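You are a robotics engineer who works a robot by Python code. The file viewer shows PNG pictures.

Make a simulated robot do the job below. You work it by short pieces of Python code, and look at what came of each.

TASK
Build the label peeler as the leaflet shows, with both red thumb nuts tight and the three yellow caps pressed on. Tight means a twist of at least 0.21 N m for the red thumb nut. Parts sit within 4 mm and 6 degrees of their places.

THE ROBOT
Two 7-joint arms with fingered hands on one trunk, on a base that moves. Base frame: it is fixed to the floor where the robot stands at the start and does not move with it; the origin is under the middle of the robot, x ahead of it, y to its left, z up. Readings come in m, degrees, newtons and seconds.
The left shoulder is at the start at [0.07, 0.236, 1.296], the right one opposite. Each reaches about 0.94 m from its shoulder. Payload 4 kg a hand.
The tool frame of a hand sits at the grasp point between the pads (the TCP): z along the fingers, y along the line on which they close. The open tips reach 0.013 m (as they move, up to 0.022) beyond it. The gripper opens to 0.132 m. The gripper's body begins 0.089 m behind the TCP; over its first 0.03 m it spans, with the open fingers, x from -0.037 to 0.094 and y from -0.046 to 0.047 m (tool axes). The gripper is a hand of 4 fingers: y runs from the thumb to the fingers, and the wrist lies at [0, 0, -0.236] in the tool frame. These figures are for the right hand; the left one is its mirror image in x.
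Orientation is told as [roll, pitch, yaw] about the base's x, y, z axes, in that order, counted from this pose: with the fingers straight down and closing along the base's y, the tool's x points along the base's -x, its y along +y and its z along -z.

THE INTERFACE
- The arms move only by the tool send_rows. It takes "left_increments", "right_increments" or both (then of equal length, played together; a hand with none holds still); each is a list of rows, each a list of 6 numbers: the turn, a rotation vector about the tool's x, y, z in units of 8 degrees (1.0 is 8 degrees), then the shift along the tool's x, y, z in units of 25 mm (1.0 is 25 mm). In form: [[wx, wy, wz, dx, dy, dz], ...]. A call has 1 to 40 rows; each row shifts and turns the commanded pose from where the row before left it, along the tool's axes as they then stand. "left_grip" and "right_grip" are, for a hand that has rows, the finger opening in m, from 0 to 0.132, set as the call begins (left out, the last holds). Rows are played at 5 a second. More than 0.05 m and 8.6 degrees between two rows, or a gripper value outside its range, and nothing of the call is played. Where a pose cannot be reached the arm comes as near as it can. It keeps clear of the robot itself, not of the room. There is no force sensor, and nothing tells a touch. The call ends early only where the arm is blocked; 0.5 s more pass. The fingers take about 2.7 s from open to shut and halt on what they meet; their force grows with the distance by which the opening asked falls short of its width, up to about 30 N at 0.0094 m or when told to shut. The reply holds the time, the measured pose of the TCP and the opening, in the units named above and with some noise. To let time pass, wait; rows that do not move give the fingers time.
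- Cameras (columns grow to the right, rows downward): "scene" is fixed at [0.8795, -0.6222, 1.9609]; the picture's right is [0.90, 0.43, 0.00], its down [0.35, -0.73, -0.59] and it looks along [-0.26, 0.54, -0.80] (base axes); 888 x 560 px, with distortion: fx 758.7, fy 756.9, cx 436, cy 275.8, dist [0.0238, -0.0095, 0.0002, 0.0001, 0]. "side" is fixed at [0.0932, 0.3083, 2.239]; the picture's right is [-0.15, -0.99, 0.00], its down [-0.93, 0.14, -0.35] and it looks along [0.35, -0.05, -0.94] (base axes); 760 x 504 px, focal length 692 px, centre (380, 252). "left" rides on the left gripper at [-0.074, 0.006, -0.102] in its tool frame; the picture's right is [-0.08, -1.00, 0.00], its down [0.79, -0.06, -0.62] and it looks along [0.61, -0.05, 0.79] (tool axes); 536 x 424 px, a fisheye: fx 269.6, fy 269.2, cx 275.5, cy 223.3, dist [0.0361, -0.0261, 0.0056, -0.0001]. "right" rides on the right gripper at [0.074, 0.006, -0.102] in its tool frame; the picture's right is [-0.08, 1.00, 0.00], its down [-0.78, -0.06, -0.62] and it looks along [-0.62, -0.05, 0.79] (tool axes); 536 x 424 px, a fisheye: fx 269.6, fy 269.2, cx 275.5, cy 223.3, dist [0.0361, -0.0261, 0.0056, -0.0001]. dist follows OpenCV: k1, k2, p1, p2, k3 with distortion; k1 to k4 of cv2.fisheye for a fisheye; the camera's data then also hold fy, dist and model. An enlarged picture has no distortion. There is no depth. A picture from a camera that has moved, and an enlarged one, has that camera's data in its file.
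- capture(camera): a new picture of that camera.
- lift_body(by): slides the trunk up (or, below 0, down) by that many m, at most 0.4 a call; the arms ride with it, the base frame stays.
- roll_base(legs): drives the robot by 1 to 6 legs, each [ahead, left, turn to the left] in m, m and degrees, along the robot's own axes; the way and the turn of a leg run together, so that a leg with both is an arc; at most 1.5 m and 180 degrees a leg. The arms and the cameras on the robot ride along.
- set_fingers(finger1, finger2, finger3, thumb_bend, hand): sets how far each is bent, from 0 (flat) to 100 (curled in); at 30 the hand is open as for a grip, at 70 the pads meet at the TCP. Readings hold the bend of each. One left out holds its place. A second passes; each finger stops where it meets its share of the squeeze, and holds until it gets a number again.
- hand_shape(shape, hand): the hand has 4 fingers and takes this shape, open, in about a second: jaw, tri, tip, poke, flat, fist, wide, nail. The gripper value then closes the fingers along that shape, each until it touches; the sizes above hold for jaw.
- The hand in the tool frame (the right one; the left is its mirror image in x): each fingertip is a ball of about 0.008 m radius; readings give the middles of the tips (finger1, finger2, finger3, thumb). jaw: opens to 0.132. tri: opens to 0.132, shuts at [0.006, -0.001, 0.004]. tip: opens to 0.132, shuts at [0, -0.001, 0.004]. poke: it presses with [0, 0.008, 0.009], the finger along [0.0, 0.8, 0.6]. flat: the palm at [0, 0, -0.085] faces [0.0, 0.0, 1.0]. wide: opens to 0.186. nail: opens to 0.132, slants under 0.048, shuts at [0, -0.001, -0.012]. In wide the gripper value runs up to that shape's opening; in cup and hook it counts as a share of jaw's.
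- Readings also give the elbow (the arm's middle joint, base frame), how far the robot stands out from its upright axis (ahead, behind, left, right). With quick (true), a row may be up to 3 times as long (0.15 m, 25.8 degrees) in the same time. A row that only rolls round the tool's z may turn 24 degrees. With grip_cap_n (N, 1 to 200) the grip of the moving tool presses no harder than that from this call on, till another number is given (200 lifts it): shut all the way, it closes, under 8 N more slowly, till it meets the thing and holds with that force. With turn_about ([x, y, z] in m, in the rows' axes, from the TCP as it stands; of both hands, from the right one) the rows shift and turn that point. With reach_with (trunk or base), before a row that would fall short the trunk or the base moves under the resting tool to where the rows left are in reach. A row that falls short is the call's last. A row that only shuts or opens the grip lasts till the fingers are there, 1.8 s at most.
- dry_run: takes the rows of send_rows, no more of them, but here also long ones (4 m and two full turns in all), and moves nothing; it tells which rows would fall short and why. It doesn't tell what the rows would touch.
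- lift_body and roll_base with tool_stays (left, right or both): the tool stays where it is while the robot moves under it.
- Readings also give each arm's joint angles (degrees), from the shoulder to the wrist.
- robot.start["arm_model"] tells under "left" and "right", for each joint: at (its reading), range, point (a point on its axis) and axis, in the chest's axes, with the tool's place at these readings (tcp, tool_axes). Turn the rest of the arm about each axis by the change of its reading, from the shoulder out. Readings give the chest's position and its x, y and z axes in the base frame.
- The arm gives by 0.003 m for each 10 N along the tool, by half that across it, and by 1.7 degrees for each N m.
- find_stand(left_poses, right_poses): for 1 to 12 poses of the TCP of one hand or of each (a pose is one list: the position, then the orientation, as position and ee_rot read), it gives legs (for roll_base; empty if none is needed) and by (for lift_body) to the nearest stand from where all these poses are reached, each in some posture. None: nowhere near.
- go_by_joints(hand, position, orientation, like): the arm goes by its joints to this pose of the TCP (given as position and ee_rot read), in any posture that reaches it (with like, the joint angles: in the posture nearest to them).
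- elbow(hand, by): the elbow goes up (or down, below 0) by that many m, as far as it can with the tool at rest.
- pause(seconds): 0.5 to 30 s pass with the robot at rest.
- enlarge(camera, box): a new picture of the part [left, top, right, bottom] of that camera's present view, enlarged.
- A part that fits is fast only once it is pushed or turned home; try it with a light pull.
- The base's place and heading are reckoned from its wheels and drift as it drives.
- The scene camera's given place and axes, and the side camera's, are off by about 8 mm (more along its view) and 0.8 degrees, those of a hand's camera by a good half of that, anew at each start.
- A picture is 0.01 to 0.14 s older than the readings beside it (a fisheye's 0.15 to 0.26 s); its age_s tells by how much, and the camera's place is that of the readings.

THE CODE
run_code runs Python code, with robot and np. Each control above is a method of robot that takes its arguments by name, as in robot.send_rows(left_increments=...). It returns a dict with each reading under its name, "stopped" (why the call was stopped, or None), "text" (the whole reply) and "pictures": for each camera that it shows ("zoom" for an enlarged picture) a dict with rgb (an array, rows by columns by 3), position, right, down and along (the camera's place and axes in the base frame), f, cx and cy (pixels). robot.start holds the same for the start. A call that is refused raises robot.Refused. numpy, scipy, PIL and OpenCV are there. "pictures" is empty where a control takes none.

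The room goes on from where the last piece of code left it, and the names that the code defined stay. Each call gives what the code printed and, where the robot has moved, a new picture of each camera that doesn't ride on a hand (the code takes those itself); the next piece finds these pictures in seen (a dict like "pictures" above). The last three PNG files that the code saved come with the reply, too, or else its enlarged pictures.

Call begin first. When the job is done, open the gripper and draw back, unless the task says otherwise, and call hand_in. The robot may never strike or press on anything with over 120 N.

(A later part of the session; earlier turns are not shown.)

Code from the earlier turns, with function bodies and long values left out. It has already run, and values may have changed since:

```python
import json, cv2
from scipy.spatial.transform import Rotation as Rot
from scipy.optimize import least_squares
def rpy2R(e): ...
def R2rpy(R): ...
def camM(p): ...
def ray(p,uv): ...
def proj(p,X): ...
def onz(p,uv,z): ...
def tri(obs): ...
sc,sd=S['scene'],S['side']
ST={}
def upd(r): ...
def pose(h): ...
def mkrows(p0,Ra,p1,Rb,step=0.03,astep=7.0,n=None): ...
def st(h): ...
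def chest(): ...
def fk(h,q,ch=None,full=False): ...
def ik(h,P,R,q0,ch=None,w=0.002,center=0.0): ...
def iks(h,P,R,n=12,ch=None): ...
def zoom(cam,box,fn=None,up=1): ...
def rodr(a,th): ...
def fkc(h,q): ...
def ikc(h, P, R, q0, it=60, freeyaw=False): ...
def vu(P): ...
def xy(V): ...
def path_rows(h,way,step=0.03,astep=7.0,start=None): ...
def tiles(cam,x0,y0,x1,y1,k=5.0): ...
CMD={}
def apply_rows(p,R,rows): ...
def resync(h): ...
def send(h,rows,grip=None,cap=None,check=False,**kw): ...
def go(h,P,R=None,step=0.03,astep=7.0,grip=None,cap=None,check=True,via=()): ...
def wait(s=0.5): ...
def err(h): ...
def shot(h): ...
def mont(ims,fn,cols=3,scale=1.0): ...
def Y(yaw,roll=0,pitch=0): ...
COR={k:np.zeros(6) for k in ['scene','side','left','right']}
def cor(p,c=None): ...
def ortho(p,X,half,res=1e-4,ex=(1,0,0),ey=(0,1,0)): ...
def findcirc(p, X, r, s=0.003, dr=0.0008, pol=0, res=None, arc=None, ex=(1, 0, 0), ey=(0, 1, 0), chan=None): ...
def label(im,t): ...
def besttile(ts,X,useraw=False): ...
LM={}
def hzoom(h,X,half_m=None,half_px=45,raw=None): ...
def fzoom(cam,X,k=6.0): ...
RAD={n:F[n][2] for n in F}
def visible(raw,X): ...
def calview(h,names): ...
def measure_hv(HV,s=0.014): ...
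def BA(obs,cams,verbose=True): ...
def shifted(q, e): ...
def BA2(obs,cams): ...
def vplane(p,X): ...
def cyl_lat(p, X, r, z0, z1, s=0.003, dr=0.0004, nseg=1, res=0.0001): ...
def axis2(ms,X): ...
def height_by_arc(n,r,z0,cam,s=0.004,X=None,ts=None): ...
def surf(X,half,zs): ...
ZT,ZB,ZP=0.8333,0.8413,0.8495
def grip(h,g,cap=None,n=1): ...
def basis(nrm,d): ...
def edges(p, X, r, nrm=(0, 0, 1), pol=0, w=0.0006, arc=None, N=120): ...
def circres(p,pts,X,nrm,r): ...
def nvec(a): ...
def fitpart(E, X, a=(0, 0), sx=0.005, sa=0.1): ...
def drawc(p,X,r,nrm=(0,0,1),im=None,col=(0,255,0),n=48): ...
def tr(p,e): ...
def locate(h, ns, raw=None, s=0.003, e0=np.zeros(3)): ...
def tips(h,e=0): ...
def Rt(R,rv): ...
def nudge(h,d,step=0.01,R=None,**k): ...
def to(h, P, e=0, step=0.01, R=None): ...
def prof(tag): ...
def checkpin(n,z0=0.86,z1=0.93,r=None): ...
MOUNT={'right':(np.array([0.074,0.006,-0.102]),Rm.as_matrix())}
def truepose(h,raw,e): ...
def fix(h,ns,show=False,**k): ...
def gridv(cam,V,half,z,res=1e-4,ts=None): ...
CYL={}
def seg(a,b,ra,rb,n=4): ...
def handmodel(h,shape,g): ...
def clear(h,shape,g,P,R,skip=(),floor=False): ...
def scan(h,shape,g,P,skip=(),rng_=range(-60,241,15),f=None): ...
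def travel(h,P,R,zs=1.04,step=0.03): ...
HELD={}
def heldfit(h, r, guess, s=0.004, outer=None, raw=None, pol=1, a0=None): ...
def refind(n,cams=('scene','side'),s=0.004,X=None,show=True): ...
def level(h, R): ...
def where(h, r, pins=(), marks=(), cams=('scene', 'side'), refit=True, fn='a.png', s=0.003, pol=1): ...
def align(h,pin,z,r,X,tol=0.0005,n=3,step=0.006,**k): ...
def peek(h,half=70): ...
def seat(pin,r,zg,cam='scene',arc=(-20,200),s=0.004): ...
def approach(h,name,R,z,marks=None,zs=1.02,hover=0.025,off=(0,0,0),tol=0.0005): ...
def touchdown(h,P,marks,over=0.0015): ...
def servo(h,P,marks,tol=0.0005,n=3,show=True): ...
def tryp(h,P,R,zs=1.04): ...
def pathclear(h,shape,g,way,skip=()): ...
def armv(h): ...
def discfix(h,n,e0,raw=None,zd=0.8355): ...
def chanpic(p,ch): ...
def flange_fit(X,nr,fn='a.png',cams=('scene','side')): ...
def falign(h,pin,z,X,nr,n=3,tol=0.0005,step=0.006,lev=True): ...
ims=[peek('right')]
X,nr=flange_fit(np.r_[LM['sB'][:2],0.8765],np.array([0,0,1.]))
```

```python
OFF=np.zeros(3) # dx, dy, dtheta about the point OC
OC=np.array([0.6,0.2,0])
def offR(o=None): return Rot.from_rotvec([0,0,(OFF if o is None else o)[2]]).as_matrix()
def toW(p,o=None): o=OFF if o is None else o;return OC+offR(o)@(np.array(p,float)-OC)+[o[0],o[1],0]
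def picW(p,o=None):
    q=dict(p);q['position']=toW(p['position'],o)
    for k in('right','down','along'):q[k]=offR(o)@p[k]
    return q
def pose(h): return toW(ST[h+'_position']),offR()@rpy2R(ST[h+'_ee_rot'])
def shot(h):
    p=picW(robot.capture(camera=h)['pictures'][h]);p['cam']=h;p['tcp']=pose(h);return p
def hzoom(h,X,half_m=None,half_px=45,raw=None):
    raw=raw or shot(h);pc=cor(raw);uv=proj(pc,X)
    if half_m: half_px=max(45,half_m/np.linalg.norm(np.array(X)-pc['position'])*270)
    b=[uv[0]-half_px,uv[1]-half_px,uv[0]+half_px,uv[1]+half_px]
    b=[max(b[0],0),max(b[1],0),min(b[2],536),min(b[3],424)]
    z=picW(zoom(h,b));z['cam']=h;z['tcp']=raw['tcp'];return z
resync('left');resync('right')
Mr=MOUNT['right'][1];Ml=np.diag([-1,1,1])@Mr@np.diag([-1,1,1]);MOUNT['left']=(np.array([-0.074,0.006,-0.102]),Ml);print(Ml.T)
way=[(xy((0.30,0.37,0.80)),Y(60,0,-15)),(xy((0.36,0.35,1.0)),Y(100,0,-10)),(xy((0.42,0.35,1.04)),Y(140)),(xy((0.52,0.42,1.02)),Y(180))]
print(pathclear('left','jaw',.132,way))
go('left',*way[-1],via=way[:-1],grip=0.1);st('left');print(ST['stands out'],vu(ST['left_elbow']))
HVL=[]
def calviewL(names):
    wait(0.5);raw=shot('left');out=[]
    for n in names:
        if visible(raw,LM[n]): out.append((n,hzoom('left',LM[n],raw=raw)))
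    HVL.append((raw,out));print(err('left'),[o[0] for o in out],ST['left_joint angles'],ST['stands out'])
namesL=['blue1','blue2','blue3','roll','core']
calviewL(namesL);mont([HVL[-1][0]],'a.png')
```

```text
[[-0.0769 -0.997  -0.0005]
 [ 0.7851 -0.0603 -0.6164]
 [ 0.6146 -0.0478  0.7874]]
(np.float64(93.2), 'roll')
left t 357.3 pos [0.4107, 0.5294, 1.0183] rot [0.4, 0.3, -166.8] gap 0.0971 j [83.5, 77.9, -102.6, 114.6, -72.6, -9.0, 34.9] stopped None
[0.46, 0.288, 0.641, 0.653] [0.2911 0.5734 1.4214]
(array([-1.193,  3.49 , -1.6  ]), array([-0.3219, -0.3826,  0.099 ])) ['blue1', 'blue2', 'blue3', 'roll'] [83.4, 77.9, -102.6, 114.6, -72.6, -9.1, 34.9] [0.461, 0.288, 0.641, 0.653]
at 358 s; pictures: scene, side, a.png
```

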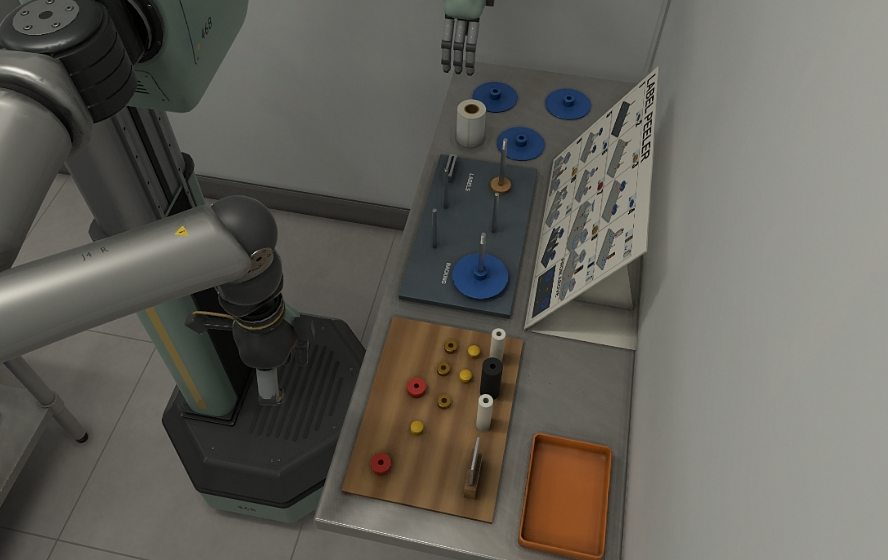

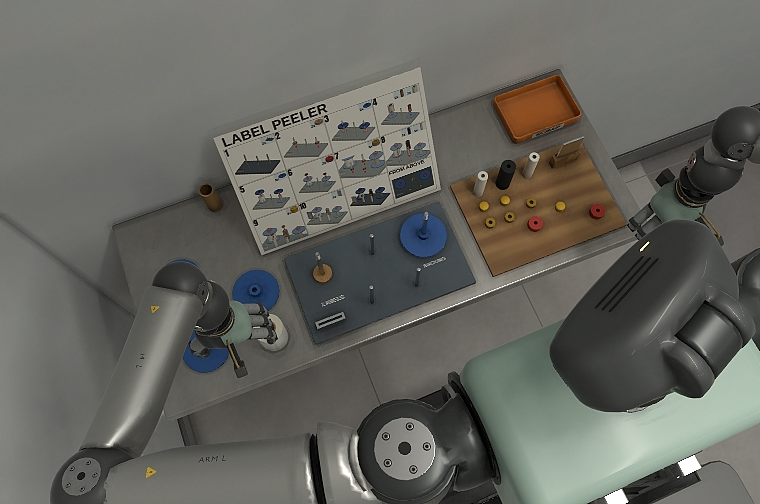

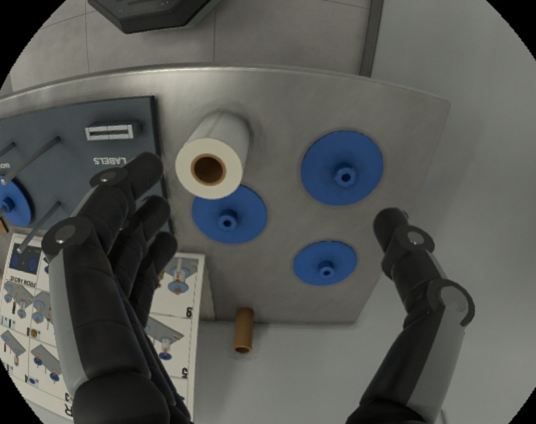

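```python
grip('left',0.13)
for V,R in [((0.62,0.44,0.99),Y(180)),((0.64,0.45,1.0),Y(240)),((0.66,0.44,1.0),Y(120)),((0.66,0.44,1.02),Y(45)),((0.66,0.43,1.01),Y(100,0,-20)),((0.62,0.42,1.01),Y(170,18,0))]:
    w=[(xy(V),R)];c=pathclear('left','jaw',.132,w);assert c[0]>15,c
    go('left',xy(V),R);calviewL(namesL)
def meas(HVx,s):
    HO=[];vis=[]
    for i,(raw,out) in enumerate(HVx):
        for n,z in out:
            o=findcirc(cor(z),LM[n],RAD[n],s=s,dr=0.0006,pol=1,res=1.5e-4 if s>0.005 else None);vis.append(label(o['vis'],'%d %s r%.2f %.2f'%(i,n,o['r']*1e3,o['inl'])))
            if o['inl']>0.9: z['view']=i;HO.append((n,z,o['uv']))
    return HO,vis
def calib(h,HO,fitcam=True):
    vs=sorted({o[1]['view'] for o in HO});c0=COR[h].copy()
    def res(x):
        r=[]
        for n,p,uv in HO:
            q=picW(p,x[6:9]);q['tcp']=(toW(p['tcp'][0],x[6:9]),);q=shifted(cor(q,x[:6]),x[9+6*vs.index(p['view']):][:6]);d=(LM[n]-q['position'])@q['along'];r.append((proj(q,LM[n])-uv)/p['f']*d/(6e-5 if n!='core' else 5e-4))
        E=x[9:].reshape(-1,6)
        return np.r_[np.concatenate(r),(x[:3]/np.radians(.5) if fitcam else (x[:3]-c0[:3])/1e-5),(x[3:6]/0.005 if fitcam else (x[3:6]-c0[3:])/1e-6),x[6:8]/0.02,x[8]/0.03,(E[:,:3]/np.radians(0.1)).ravel(),(E[:,3:]/0.0006).ravel()]
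    s=least_squares(res,np.r_[c0,np.zeros(3+6*len(vs))],x_scale=1e-3,loss='soft_l1',f_scale=2);x=s.x;sig=np.sqrt(np.diag(np.linalg.inv(s.jac.T@s.jac)))
    print('cam',np.degrees(x[:3]),x[3:6]*1e3,'+-',sig[3:6]*1e3,'off',x[6:8]*1e3,np.degrees(x[8]),'+-',sig[6:8]*1e3,np.degrees(sig[8]),'rms',np.sqrt((s.fun[:2*len(HO)]**2).mean())*.06);print(np.round(x[9:].reshape(-1,6)[:,3:]*1e3,1).tolist())
    return x
HOL,vis=meas(HVL,0.014);mont(vis,'a.png',9,0.8);xL=calib('left',HOL)
```

```text
(array([-0.531 ,  2.9075, -1.    ]), array([-0.2245, -0.36  ,  0.0992])) ['blue1', 'blue2', 'blue3', 'roll'] [81.2, 63.5, -102.7, 89.6, -68.8, -3.7, 25.3] [0.552, 0.288, 0.604, 0.653]
(array([-0.4689,  3.1648, -0.4   ]), array([-0.3161, -0.0085,  0.2003])) ['blue1', 'blue2', 'blue3', 'core'] [77.2, 61.5, -94.9, 83.6, -73.0, -4.1, 81.3] [0.604, 0.288, 0.594, 0.653]
(array([ 0.6942,  1.7095, -1.1   ]), array([-0.2827,  0.0094,  0.1997])) ['blue1', 'blue3'] [87.4, 56.8, -110.5, 81.1, -67.1, 2.2, -35.4] [0.618, 0.288, 0.584, 0.653]
(array([-2.3058,  2.5095, -1.3   ]), array([-0.2226,  0.0208,  0.2002])) ['blue2', 'blue3', 'roll'] [95.9, 56.1, -120.6, 83.8, -64.6, 6.1, -107.2] [0.612, 0.288, 0.586, 0.653]
(array([-1.4553,  3.9532, -1.    ]), array([-0.0921, -0.039 , -0.1   ])) ['blue1', 'blue2', 'blue3'] [92.5, 43.4, -119.8, 82.9, -77.4, -7.8, -40.0] [0.624, 0.288, 0.536, 0.654]
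(array([-2.23  ,  3.4949, -1.2   ]), array([-0.0847, -0.3047, -0.2003])) ['blue2', 'blue3', 'roll'] [86.7, 64.6, -109.0, 82.6, -65.1, 19.2, 8.1] [0.561, 0.288, 0.607, 0.653]
cam [-0.1583  0.1191  0.2786] [ 0.7173 -6.2632  4.7115] +- [0.5161 0.3828 0.2825] off [ 0.7416 -8.4318] -0.9789935573617183 +- [1.3348 0.4167] 0.2062959560561035 rms 0.0162453834618287
[[0.3, -0.1, 1.9], [-0.5, -0.7, -0.2], [0.1, -0.3, -0.5], [-0.3, 0.7, 0.2], [-0.4, 0.1, -0.2], [0.4, -0.6, -0.5], [0.4, 1.0, -0.5]]
at 378 s; pictures: scene, side, a.png
```

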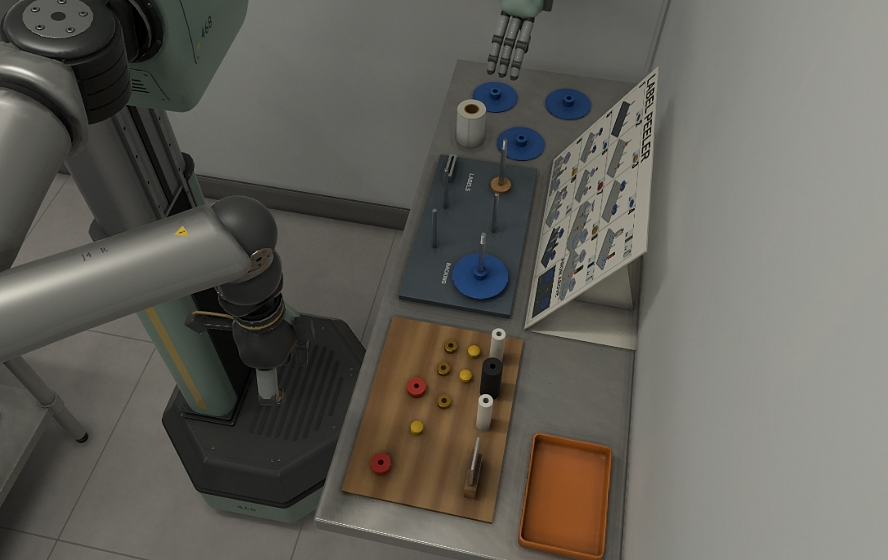

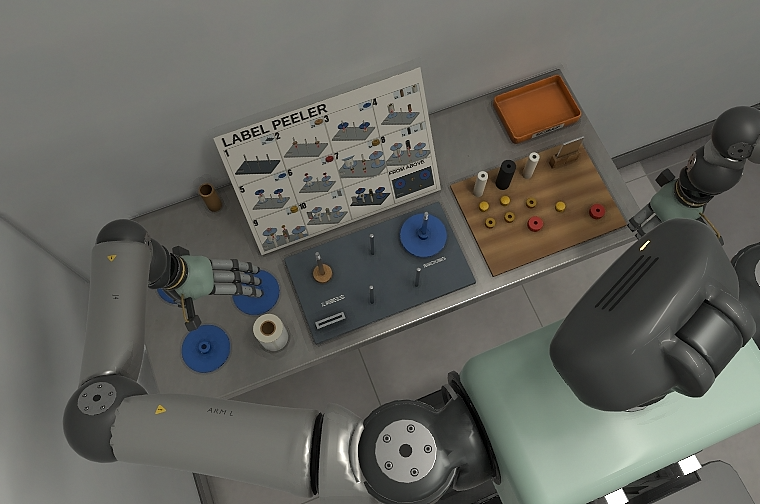

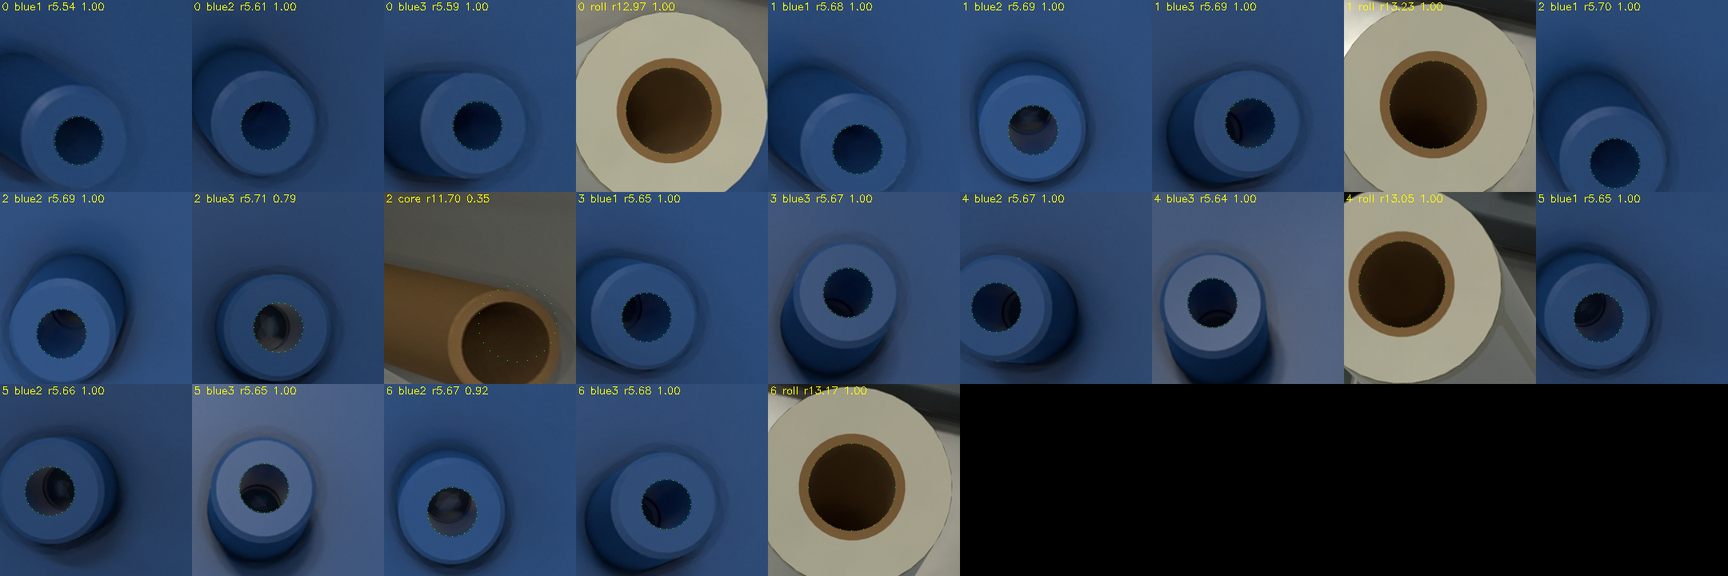

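```python
COR['left']=xL[:6].copy();OFF=xL[6:9].copy()
for h in CMD: CMD[h]=(toW(CMD[h][0]),offR()@CMD[h][1])
scan('left','jaw',.036,np.r_[LM['blue3'][:2],0.852],['blue3','blue3d'],range(0,300,20))
scan('left','jaw',.036,np.r_[LM['sL'][:2],0.90],['sL'],range(0,300,20))
scan('left','jaw',.036,np.r_[LM['blue2'][:2],0.852],['blue2','blue2d'],range(0,300,20))
scan('left','jaw',.036,np.r_[LM['blue1'][:2],0.852],['blue1','blue1d'],range(0,300,20))
```

```text
0: 41.2 leaflet | 20: 38.7 roll | 40: 23.4 roll | 60: 13.8 roll | 80: 16.3 roll | 100: 17.5 roll | 120: 13.4 roll | 140: 21.6 roll | 160: 27.8 roll | 180: 26.7 roll | 200: 29.8 roll | 220: 27.0 leaflet | 240: 29.1 roll | 260: 19.1 roll | 280: 18.4 roll
0: 28.4 corkA | 20: 28.4 corkA | 40: 28.4 corkA | 60: 28.4 corkA | 80: 28.4 corkA | 100: 28.4 corkA | 120: 28.4 corkA | 140: 28.4 corkA | 160: 28.4 corkA | 180: 28.4 corkA | 200: 28.4 corkA | 220: 28.4 corkA | 240: 28.4 corkA | 260: 28.4 corkA | 280: 28.4 corkA
0: 53.9 roll | 20: 63.3 roll | 40: 65.7 blue3d | 60: 70.9 blue3d | 80: 71.6 blue1d | 100: 67.4 roll | 120: 53.5 roll | 140: 47.7 roll | 160: 52.1 roll | 180: 49.5 roll | 200: 48.6 roll | 220: 53.6 roll | 240: 40.1 roll | 260: 38.7 roll | 280: 49.7 roll
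0: 61.7 wall | 20: 68.4 wall | 40: 64.2 blue2d | 60: 59.2 blue2d | 80: 61.5 blue2d | 100: 63.3 blue2d | 120: 59.1 blue2d | 140: 62.3 blue2d | 160: 67.3 blue3d | 180: 64.5 blue3d | 200: 69.0 blue3d | 220: 79.1 blue3d | 240: 77.1 blue2d | 260: 71.6 blue2d | 280: 71.0 blue2d
at 378 s; pictures: none, as the robot has not moved
```

```python
grip('left',0.036)
_,P=approach('left','blue3',Y(200),0.852,zs=1.0)
servo('left',P,['blue3'])
mont([hzoom('left',CMD['left'][0],half_px=110),fzoom('scene',LM['blue3']+[0,0,.02],6)],'a.png',3);st('left');print(ST['left_fingertips'])
```

```text
off mm [-0.87 -0.1   0.69] true-cmd [-0.3  3.9 -0.4]
  off mm [-0.77  0.42 -0.56] true-cmd [-1.1  4.3 -1. ]
  off mm [ 0.67 -0.52 -0.27] true-cmd [-0.4  3.8 -1.3]
  off mm [ 0.67 -0.5   2.71] true-cmd [-0.4  3.8 -1.3]
  off mm [-0.15  0.02  0.4 ] true-cmd [-0.6  3.8 -0.9]
left t 389.6 pos [0.5528, 0.512, 0.8533] rot [0.2, -0.1, -146.2] gap 0.0359 j [69.4, 44.0, -108.6, 70.1, -53.9, -3.2, 47.7] stopped None
[[-0.0231, 0.0263, 0.0048], [-0.0002, 0.0263, 0.0047], [0.0227, 0.0261, 0.0046], [0.0007, -0.0263, 0.0031]]
at 390 s; pictures: scene, side, a.png
```

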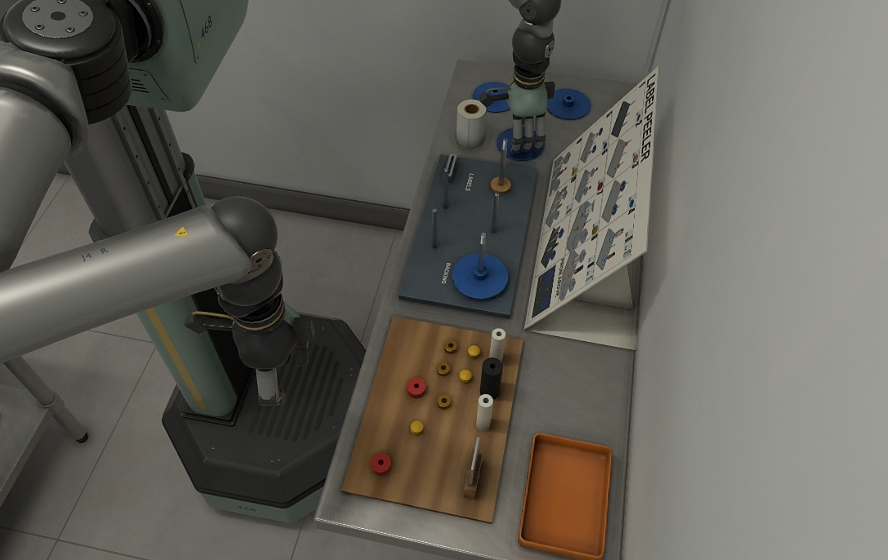

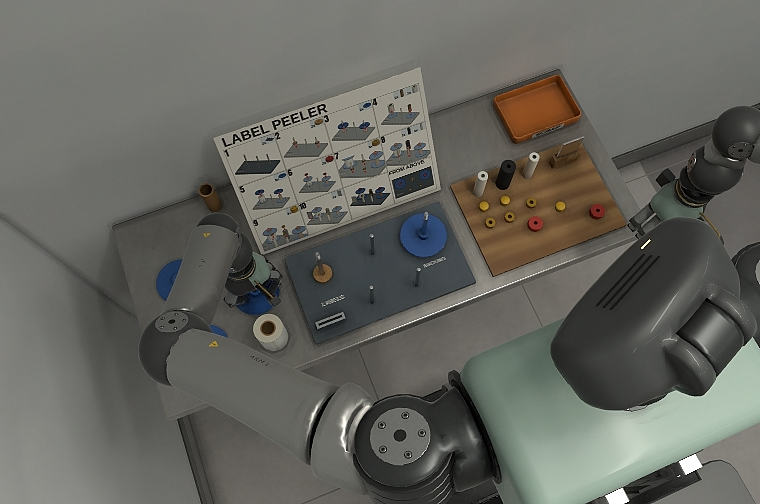

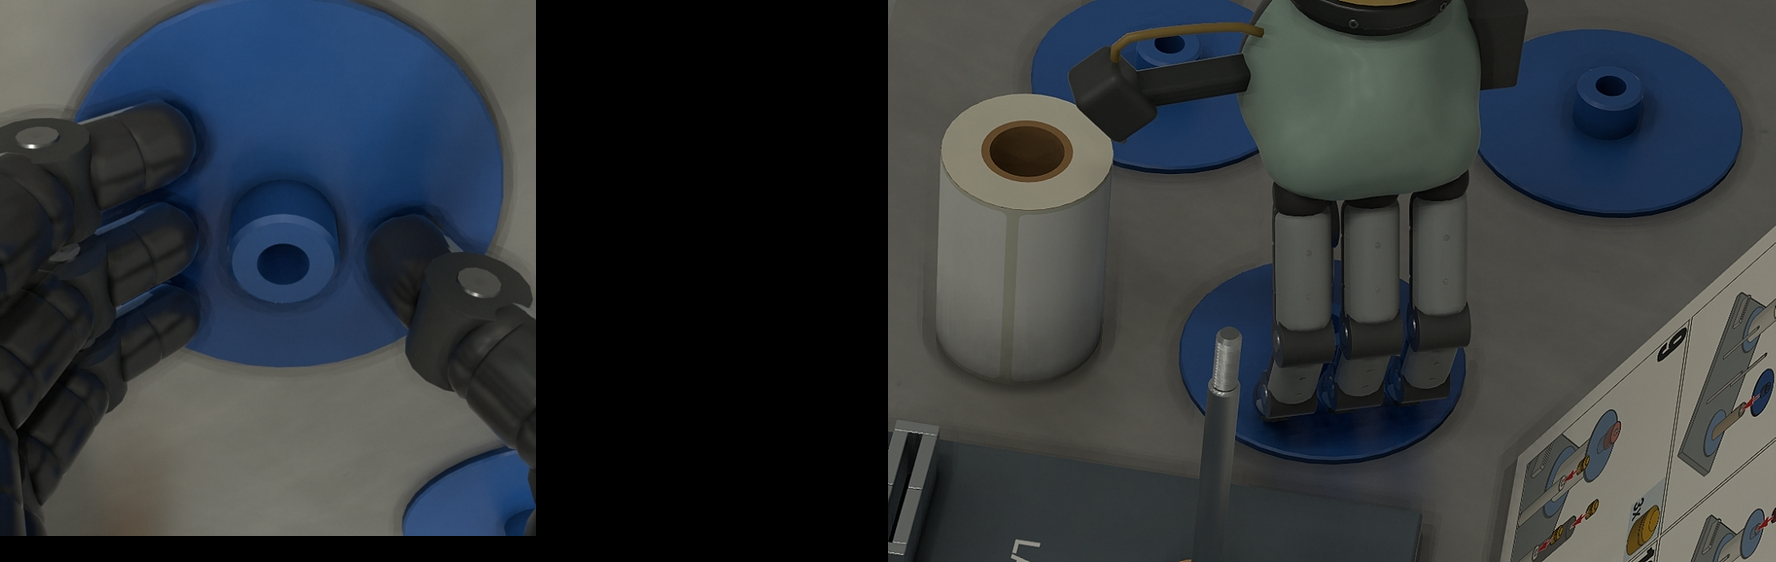

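```python
CMD['left']=(CMD['left'][0]+[-0.0006,0.0038,-0.0009],CMD['left'][1])
def liftflange(h):
    grip(h,0.014,n=3);wait();print(ST[h+'_finger_gap'],ST[h+'_fingertips'])
    heldfit(h,0.00554,(0,0.001,0.0005))
    nudge(h,[0,0,0.015],step=0.004);wait(2);v=heldfit(h,0.00554,HELD[h][0]);assert abs(HELD[h][0][2])<0.004 and abs(HELD[h][0][0])<0.002
    nudge(h,[0,0,0.04],step=0.012);return v
def overpin(h,pin,yaw):
    Rp=level(h,Y(yaw))
    go(h,np.r_[LM[pin][:2],1.02]-Rp@HELD[h][0],Rp,via=[(np.r_[CMD[h][0][:2],1.02],CMD[h][1])],step=0.02);wait(1)
    X,nr=where(h,0.00554,cams=('scene',),fn=None,s=0.004);X,nr=flange_fit(X,nr);print((X-LM[pin])*1e3)
    return falign(h,pin,0.999,X,nr)
liftflange('left');X,nr=overpin('left','sL',240)
```

```text
0.0155 [[-0.0231, 0.0132, 0.0051], [0.0001, 0.0184, 0.006], [0.0227, 0.0128, 0.0049], [-0.0003, -0.0175, 0.004]]
held at [0.32 2.2  1.39] tilt(tool x,y) deg [-0.22  0.29] world tilt [-0.11 -0.18] res 0.001
held at [0.24 1.43 1.91] tilt(tool x,y) deg [ 0.11 -0.09] world tilt [-0.06  0.36] res 0.001
held at [0.31 2.06 1.78] tilt(tool x,y) deg [0.53 1.86] world tilt [ 2.06 -0.04] res 0.001
  used ['prior', 'scene'] e [0.47 0.62 0.51] sig [0.27 0.86 0.81] chi [-0.  0.]
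  flange: hole cams 1 tilt [ 1.85 -0.39] res 0.78
[ 1.1194 -0.4138 41.6922]
  flange: hole cams 1 tilt [-0.09  0.04] res 0.95
off [-1.18  0.41  1.47] z 1.0005
  flange: hole cams 1 tilt [-0.13  0.03] res 0.81
off [-0.4   0.16 -0.06] z 0.9989
at 405 s; pictures: scene, side, a.png
```

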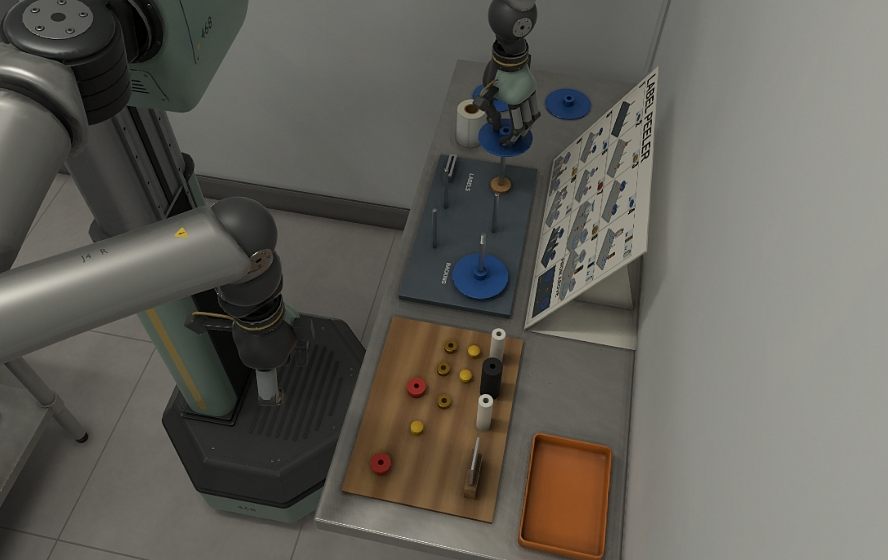

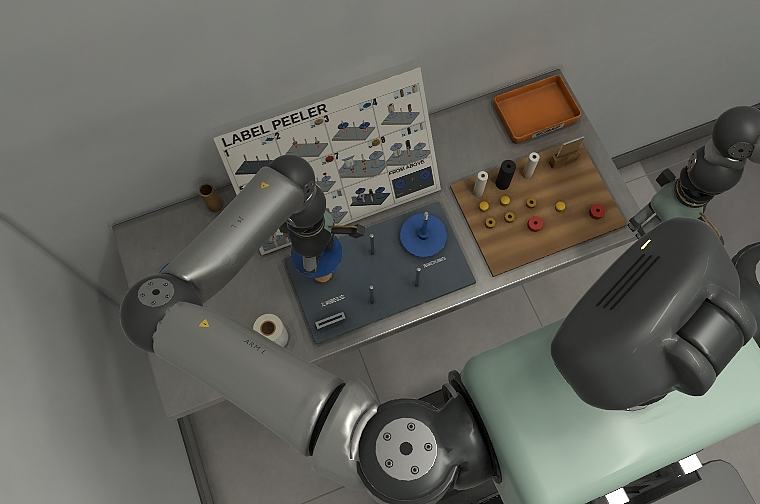

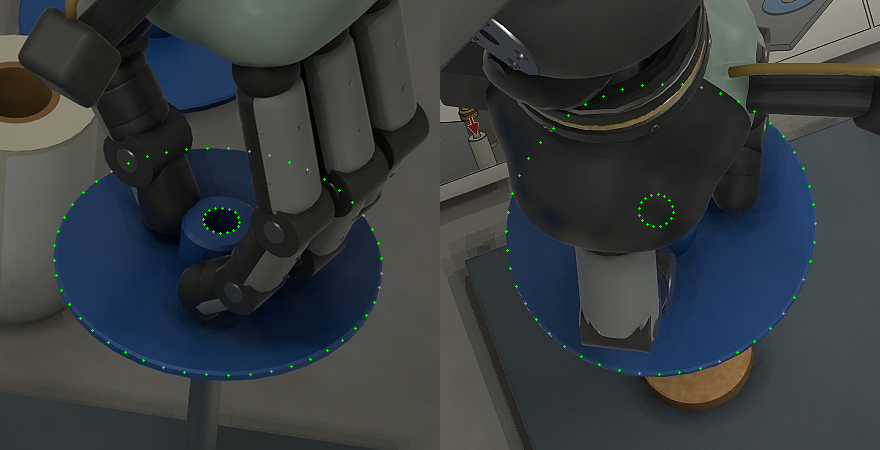

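```python
X,nr=falign('left','sL',0.977,X,nr,n=1,step=0.003,lev=False);ims=[peek('left')];assert X[2]<0.9795
X,nr=falign('left','sL',0.960,X,nr,n=1,step=0.002,lev=False);ims.append(peek('left'));assert X[2]<0.9625
X,nr=falign('left','sL',0.900,X,nr,n=1,step=0.004,lev=False);ims.append(peek('left'))
grip('left',0.04);wait();nudge('left',[0,0,0.13],step=0.025)
go('left',np.r_[LM['roll'][:2],1.03],Y(200))
X,nr=flange_fit(np.r_[LM['sL'][:2],0.8765],np.array([0,0,1.]));print(X-np.r_[LM['sL'][:2],0])
del CYL['blue3'],CYL['blue3d'];CYL['flL']=(LM['sL'][:2].copy(),.05,ZP,0.861);CYL['hubL']=(LM['sL'][:2].copy(),.012,ZP,0.8765)
mont(ims,'b.png',3,0.7)
scan('left','jaw',.078,np.r_[LM['roll'][:2],0.895],['roll'],range(0,300,20))
scan('left','jaw',.078,np.r_[LM['sL'][:2],0.922],['sL'],range(0,300,20))
```

```text
flange: hole cams 1 tilt [ 0.04 -0.04] res 0.78
off [0.43 0.47 0.08] z 0.9771
  flange: hole cams 0 tilt [0.01 0.11] res 0.62
off [-0.41  0.13 -0.38] z 0.9596
  flange: hole cams 0 tilt [ 0.08 -0.15] res 0.71
off [ 0.54 -0.15 -0.47] z 0.8995
  flange: hole cams 0 tilt [ 0.16 -0.19] res 0.57
[ 0.0004 -0.0003  0.8762]
0: 40.7 slot | 20: 47.2 plate | 40: 53.2 plate | 60: 63.3 plate | 80: 71.9 plate | 100: 56.2 slot | 120: 43.7 slot | 140: 37.6 slot | 160: 40.3 slot | 180: 40.8 slot | 200: 37.2 slot | 220: 43.9 plate | 240: 48.9 plate | 260: 58.3 plate | 280: 70.4 blue2d
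0: 41.1 pM | 20: 45.0 hubL | 40: 45.0 hubL | 60: 45.0 hubL | 80: 45.0 hubL | 100: 45.0 hubL | 120: 45.0 hubL | 140: 45.0 hubL | 160: 39.3 pM | 180: 43.8 pM | 200: 39.5 pM | 220: 44.8 pM | 240: 45.0 hubL | 260: 45.0 hubL | 280: 45.0 hubL
at 419 s; pictures: scene, side, a.png, b.png
```

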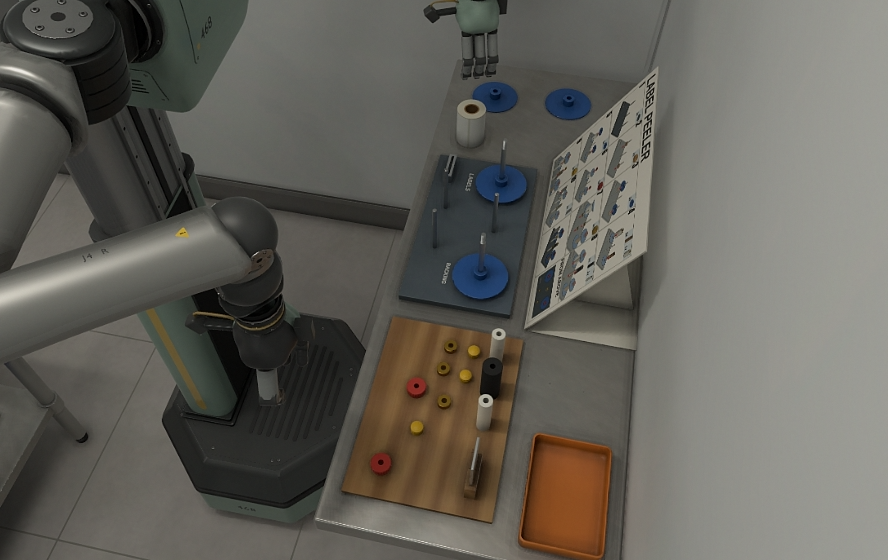

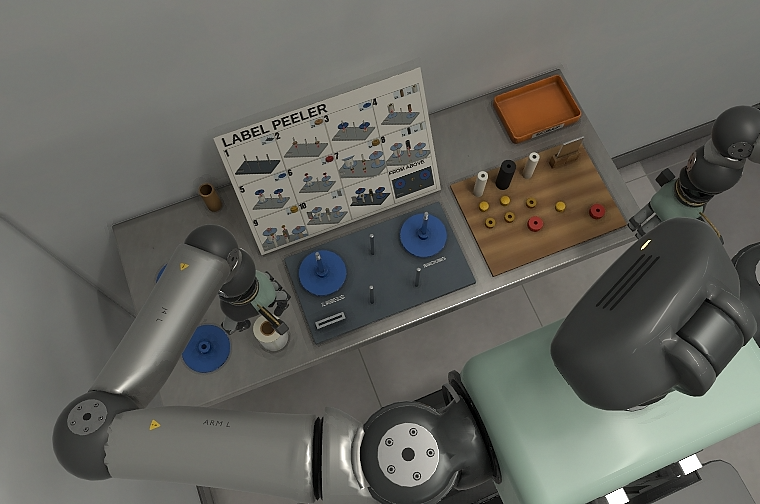

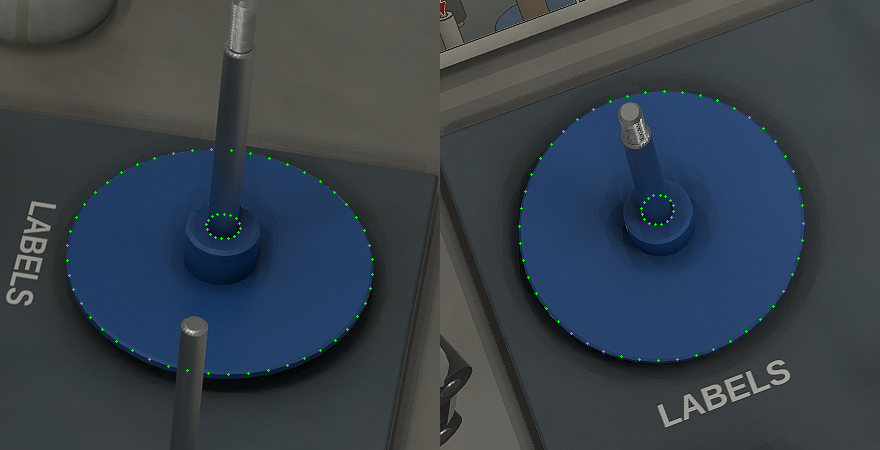

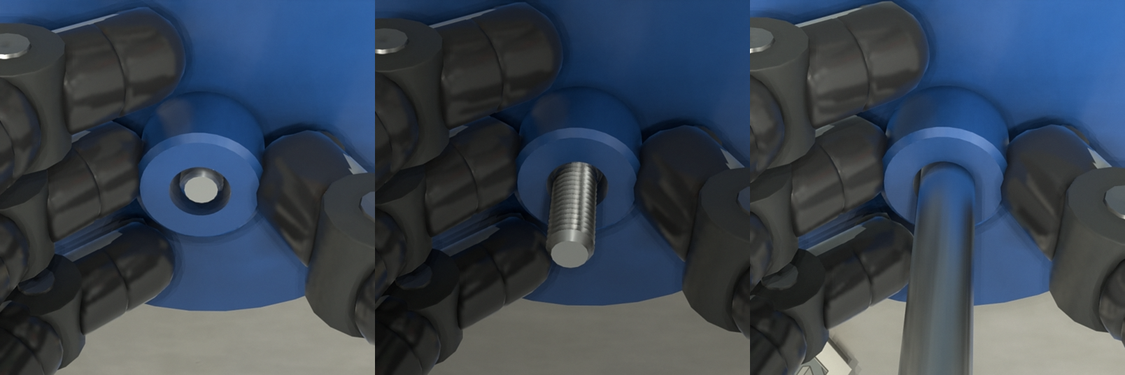

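```python
grip('left',0.078)
RAD['roll']=0.01252
_,P=approach('left','roll',Y(240),0.900,zs=1.0,hover=0.04,tol=0.0007)
nudge('left',[0,0,-0.003])
grip('left',0.044,n=4);wait();print(ST['left_finger_gap'],ST['left_fingertips'])
heldfit('left',0.01252,(0,0.001,-0.0133))
nudge('left',[0,0,0.015],step=0.004);wait(2);v=heldfit('left',0.01252,HELD['left'][0]);print(ST['left_finger_gap'],ST['left_fingertips'])
mont([v,peek('left',120),fzoom('scene',LM['roll'])],'a.png',3,0.7)
```

```text
off mm [-1.29  0.49 -0.33] true-cmd [-1.2 -0.1 -0.9]
  off mm [0.22 0.76 0.03] true-cmd [-0.9  0.6 -0.9]
  off mm [ 0.34 -0.4   0.08] true-cmd [-0.6  0.2 -0.8]
0.0477 [[-0.0224, 0.0273, 0.0035], [0.0001, 0.0361, 0.0063], [0.023, 0.0283, 0.0045], [0.0003, -0.0329, 0.0025]]
held at [  0.99   2.68 -13.22] tilt(tool x,y) deg [-0.04  0.21] world tilt [ 0.09 -0.1 ] res 0.006
held at [  1.04   2.85 -12.94] tilt(tool x,y) deg [-0.05  0.87] world tilt [ 0.93 -0.33] res 0.003
0.0477 [[-0.0224, 0.0273, 0.0035], [0.0001, 0.0361, 0.0063], [0.023, 0.0283, 0.0045], [0.0003, -0.0329, 0.0025]]
at 434 s; pictures: scene, side, a.png
```

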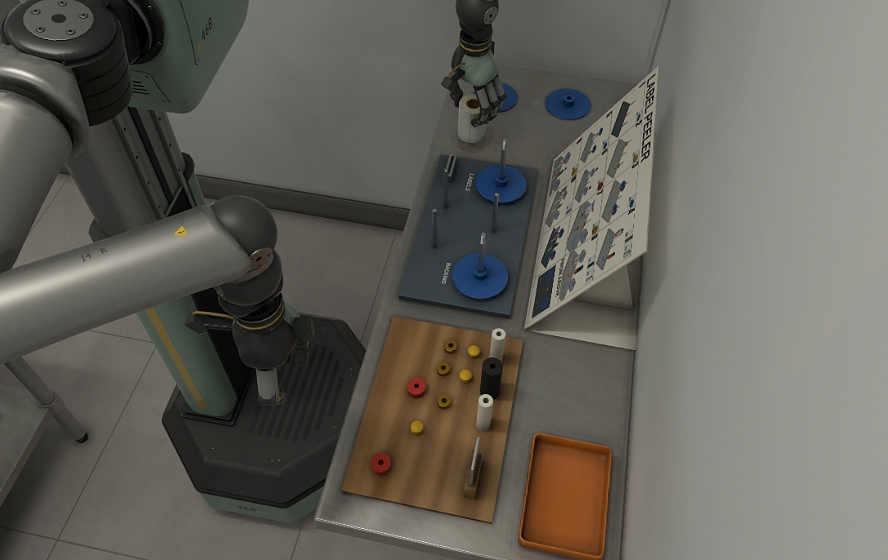

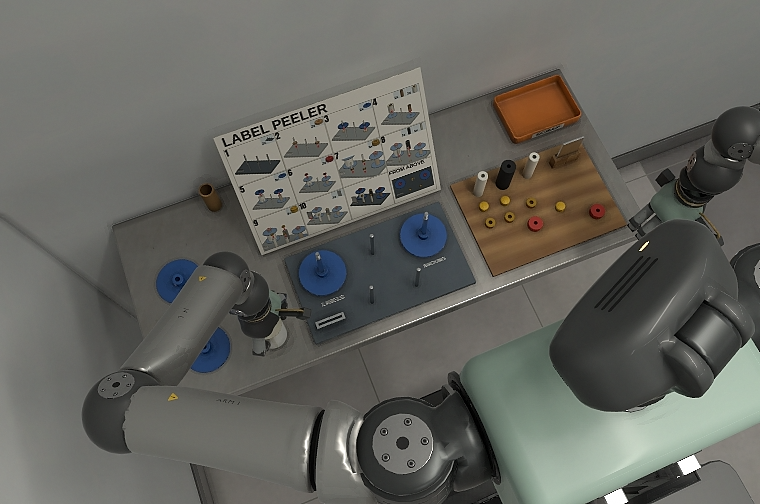

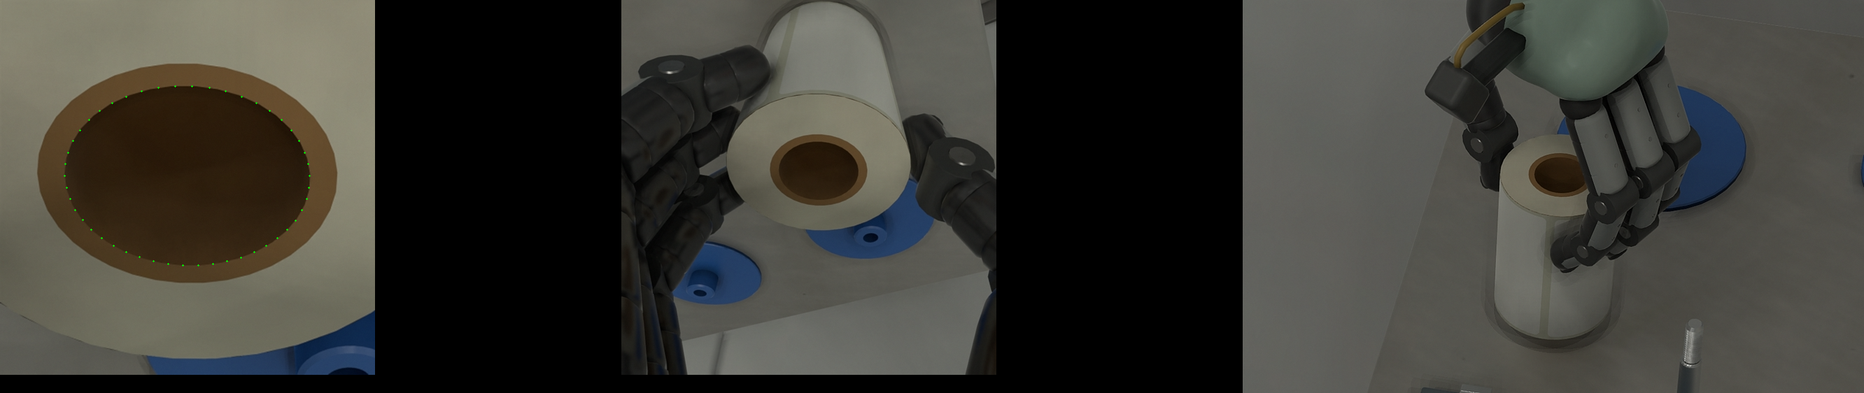

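```python
def tube_fit(h,rin,rout,L,band=(0.003,0.04),cams=('scene','side'),fn='a.png',s=0.003,pol=1,hole=True,sa=0.4,refit=True,sx=0.001):
    raw=shot(h);vis=[]
    if refit: vis.append(cv2.resize(heldfit(h,rin,HELD[h][0],s=0.002,raw=raw,a0=HELD[h][1],pol=pol),(360,360)))
    P,R=truepose(h,raw,0);X0=P+R@HELD[h][0];nr=R@HELD[h][1];a0=nr[:2]/nr[2]
    A=[np.diag([1/sx]*3+[1/np.radians(sa)]*2)];b=[np.zeros(5)];tags=[]
    B0=X0-nr*L
    for c in cams:
        t=cor(fzoom(c,X0-nr*L*0.55));Xm=X0-nr*(L-(band[0]+band[1])/2)
        ex,o,v=cyl_lat(t,Xm,rout,B0[2]+band[0],B0[2]+band[1],s=s,dr=0.0002,nseg=4)
        lat=np.array([l+(Xm-(X0+np.r_[a0,1]*(z-X0[2])))@ex for z,l,r_ in o]);ok=np.abs(lat-np.median(lat))<3.5e-4
        vis.append(label(cv2.resize(v,(360,360)),'%s %s'%(c,np.round(lat*1e3,2))))
        if ok.sum()>=3:
            tags.append(c)
            for (z,l,r_),la in zip(o[ok],lat[ok]): A.append(np.r_[ex,ex[:2]*(z-X0[2])][None]/1.2e-4);b.append([la/1.2e-4])
        if hole:
            e1,e2=basis(nr,X0-t['position']);q=findcirc(t,X0,rin*0.992,s=0.003,dr=0.00015,pol=pol,ex=e1,ey=e2,res=1e-4)
            if q['inl']>0.65 and q['score']>(1.0 if pol==1 else 9):
                d=ray(t,q['uv']);u=np.cross(d,[0,0,1]);u/=np.linalg.norm(u);M=np.stack([u,np.cross(d,u)]);A.append(np.c_[M,np.zeros((2,2))]/1.2e-4);b.append(M@(q['X']-X0)/1.2e-4);tags.append(c+'hole')
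            vis.append(label(cv2.resize(q['vis'],(360,360)),'%s %.2f %.1f'%(c,q['inl'],q['score'])))
    A=np.concatenate(A);b=np.concatenate(b);d=np.linalg.lstsq(A,b,rcond=None)[0];X=X0+d[:3];n=nvec(a0+d[3:])
    Cv=np.linalg.inv(A.T@A);J=np.array([[1,0,0,-L,0],[0,1,0,0,-L]]);print('  used',tags,'e',np.round(d[:3]*1e3,2),'tilt',np.round(np.degrees(n[:2]),2),'sig bottom',np.round(np.sqrt(np.diag(J@Cv@J.T))*1e3,2),'chi max %.1f'%np.abs(A@d-b).max())
    if fn: mont(vis,fn,5)
    return X,n
def talign(h,pin,zb,X,nr,L,fit,n=3,tol=0.0005,step=0.006,lev=0.5):
    T=np.r_[LM[pin][:2],zb]
    for i in range(n):
        Bm=X-nr*L;p,R=CMD[h]
        if lev and np.degrees(np.linalg.norm(nr[:2]))>lev:
            dR=Rot.from_rotvec(np.cross(nr,[0,0,1.])).as_matrix();Bm=p+dR@(Bm-p);R=dR@R
        nudge(h,T-Bm,step=step,R=R);wait();X,nr=fit();d=X-nr*L-T;print('bottom off',np.round(d*1e3,2),'z %.4f'%(X-nr*L)[2])
        if np.linalg.norm(d[:2])<tol and abs(d[2])<0.002 and (not lev or np.degrees(np.linalg.norm(nr[:2]))<lev*1.5):break
    return X,nr
Rp=level('left',Y(240))
go('left',np.r_[LM['sL'][:2],1.075]-Rp@HELD['left'][0],Rp,via=[(np.r_[CMD['left'][0][:2],1.062],CMD['left'][1])],step=0.02);wait(1)
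fit=lambda:tube_fit('left',0.01252,0.029,0.08,band=(0.003,0.035))
X,nr=fit();print((X-nr*0.08-LM['sL'])*1e3)
X,nr=talign('left','sL',0.93,X,nr,0.08,fit,n=1,step=0.008)
mont([fzoom('scene',X-[0,0,.05]),fzoom('side',X-[0,0,.05])],'b.png',2,0.8)
```

```text
held at [ -6.18   2.51 -18.61] tilt(tool x,y) deg [2.67 3.76] world tilt [3.42 1.99] res 0.058
  used [] e [0. 0. 0.] tilt [3.41 1.99] sig bottom [1.15 1.15] chi max 0.0
[ -7.6276 -10.6295  25.1765]
held at [ -2.86   2.57 -15.77] tilt(tool x,y) deg [8.51 3.12] world tilt [1.12 5.61] res 0.070
  used [] e [0. 0. 0.] tilt [1.11 5.59] sig bottom [1.15 1.15] chi max 0.0
bottom off [-2.1  -6.67 -1.82] z 0.9282
at 442 s; pictures: scene, side, a.png, b.png
```

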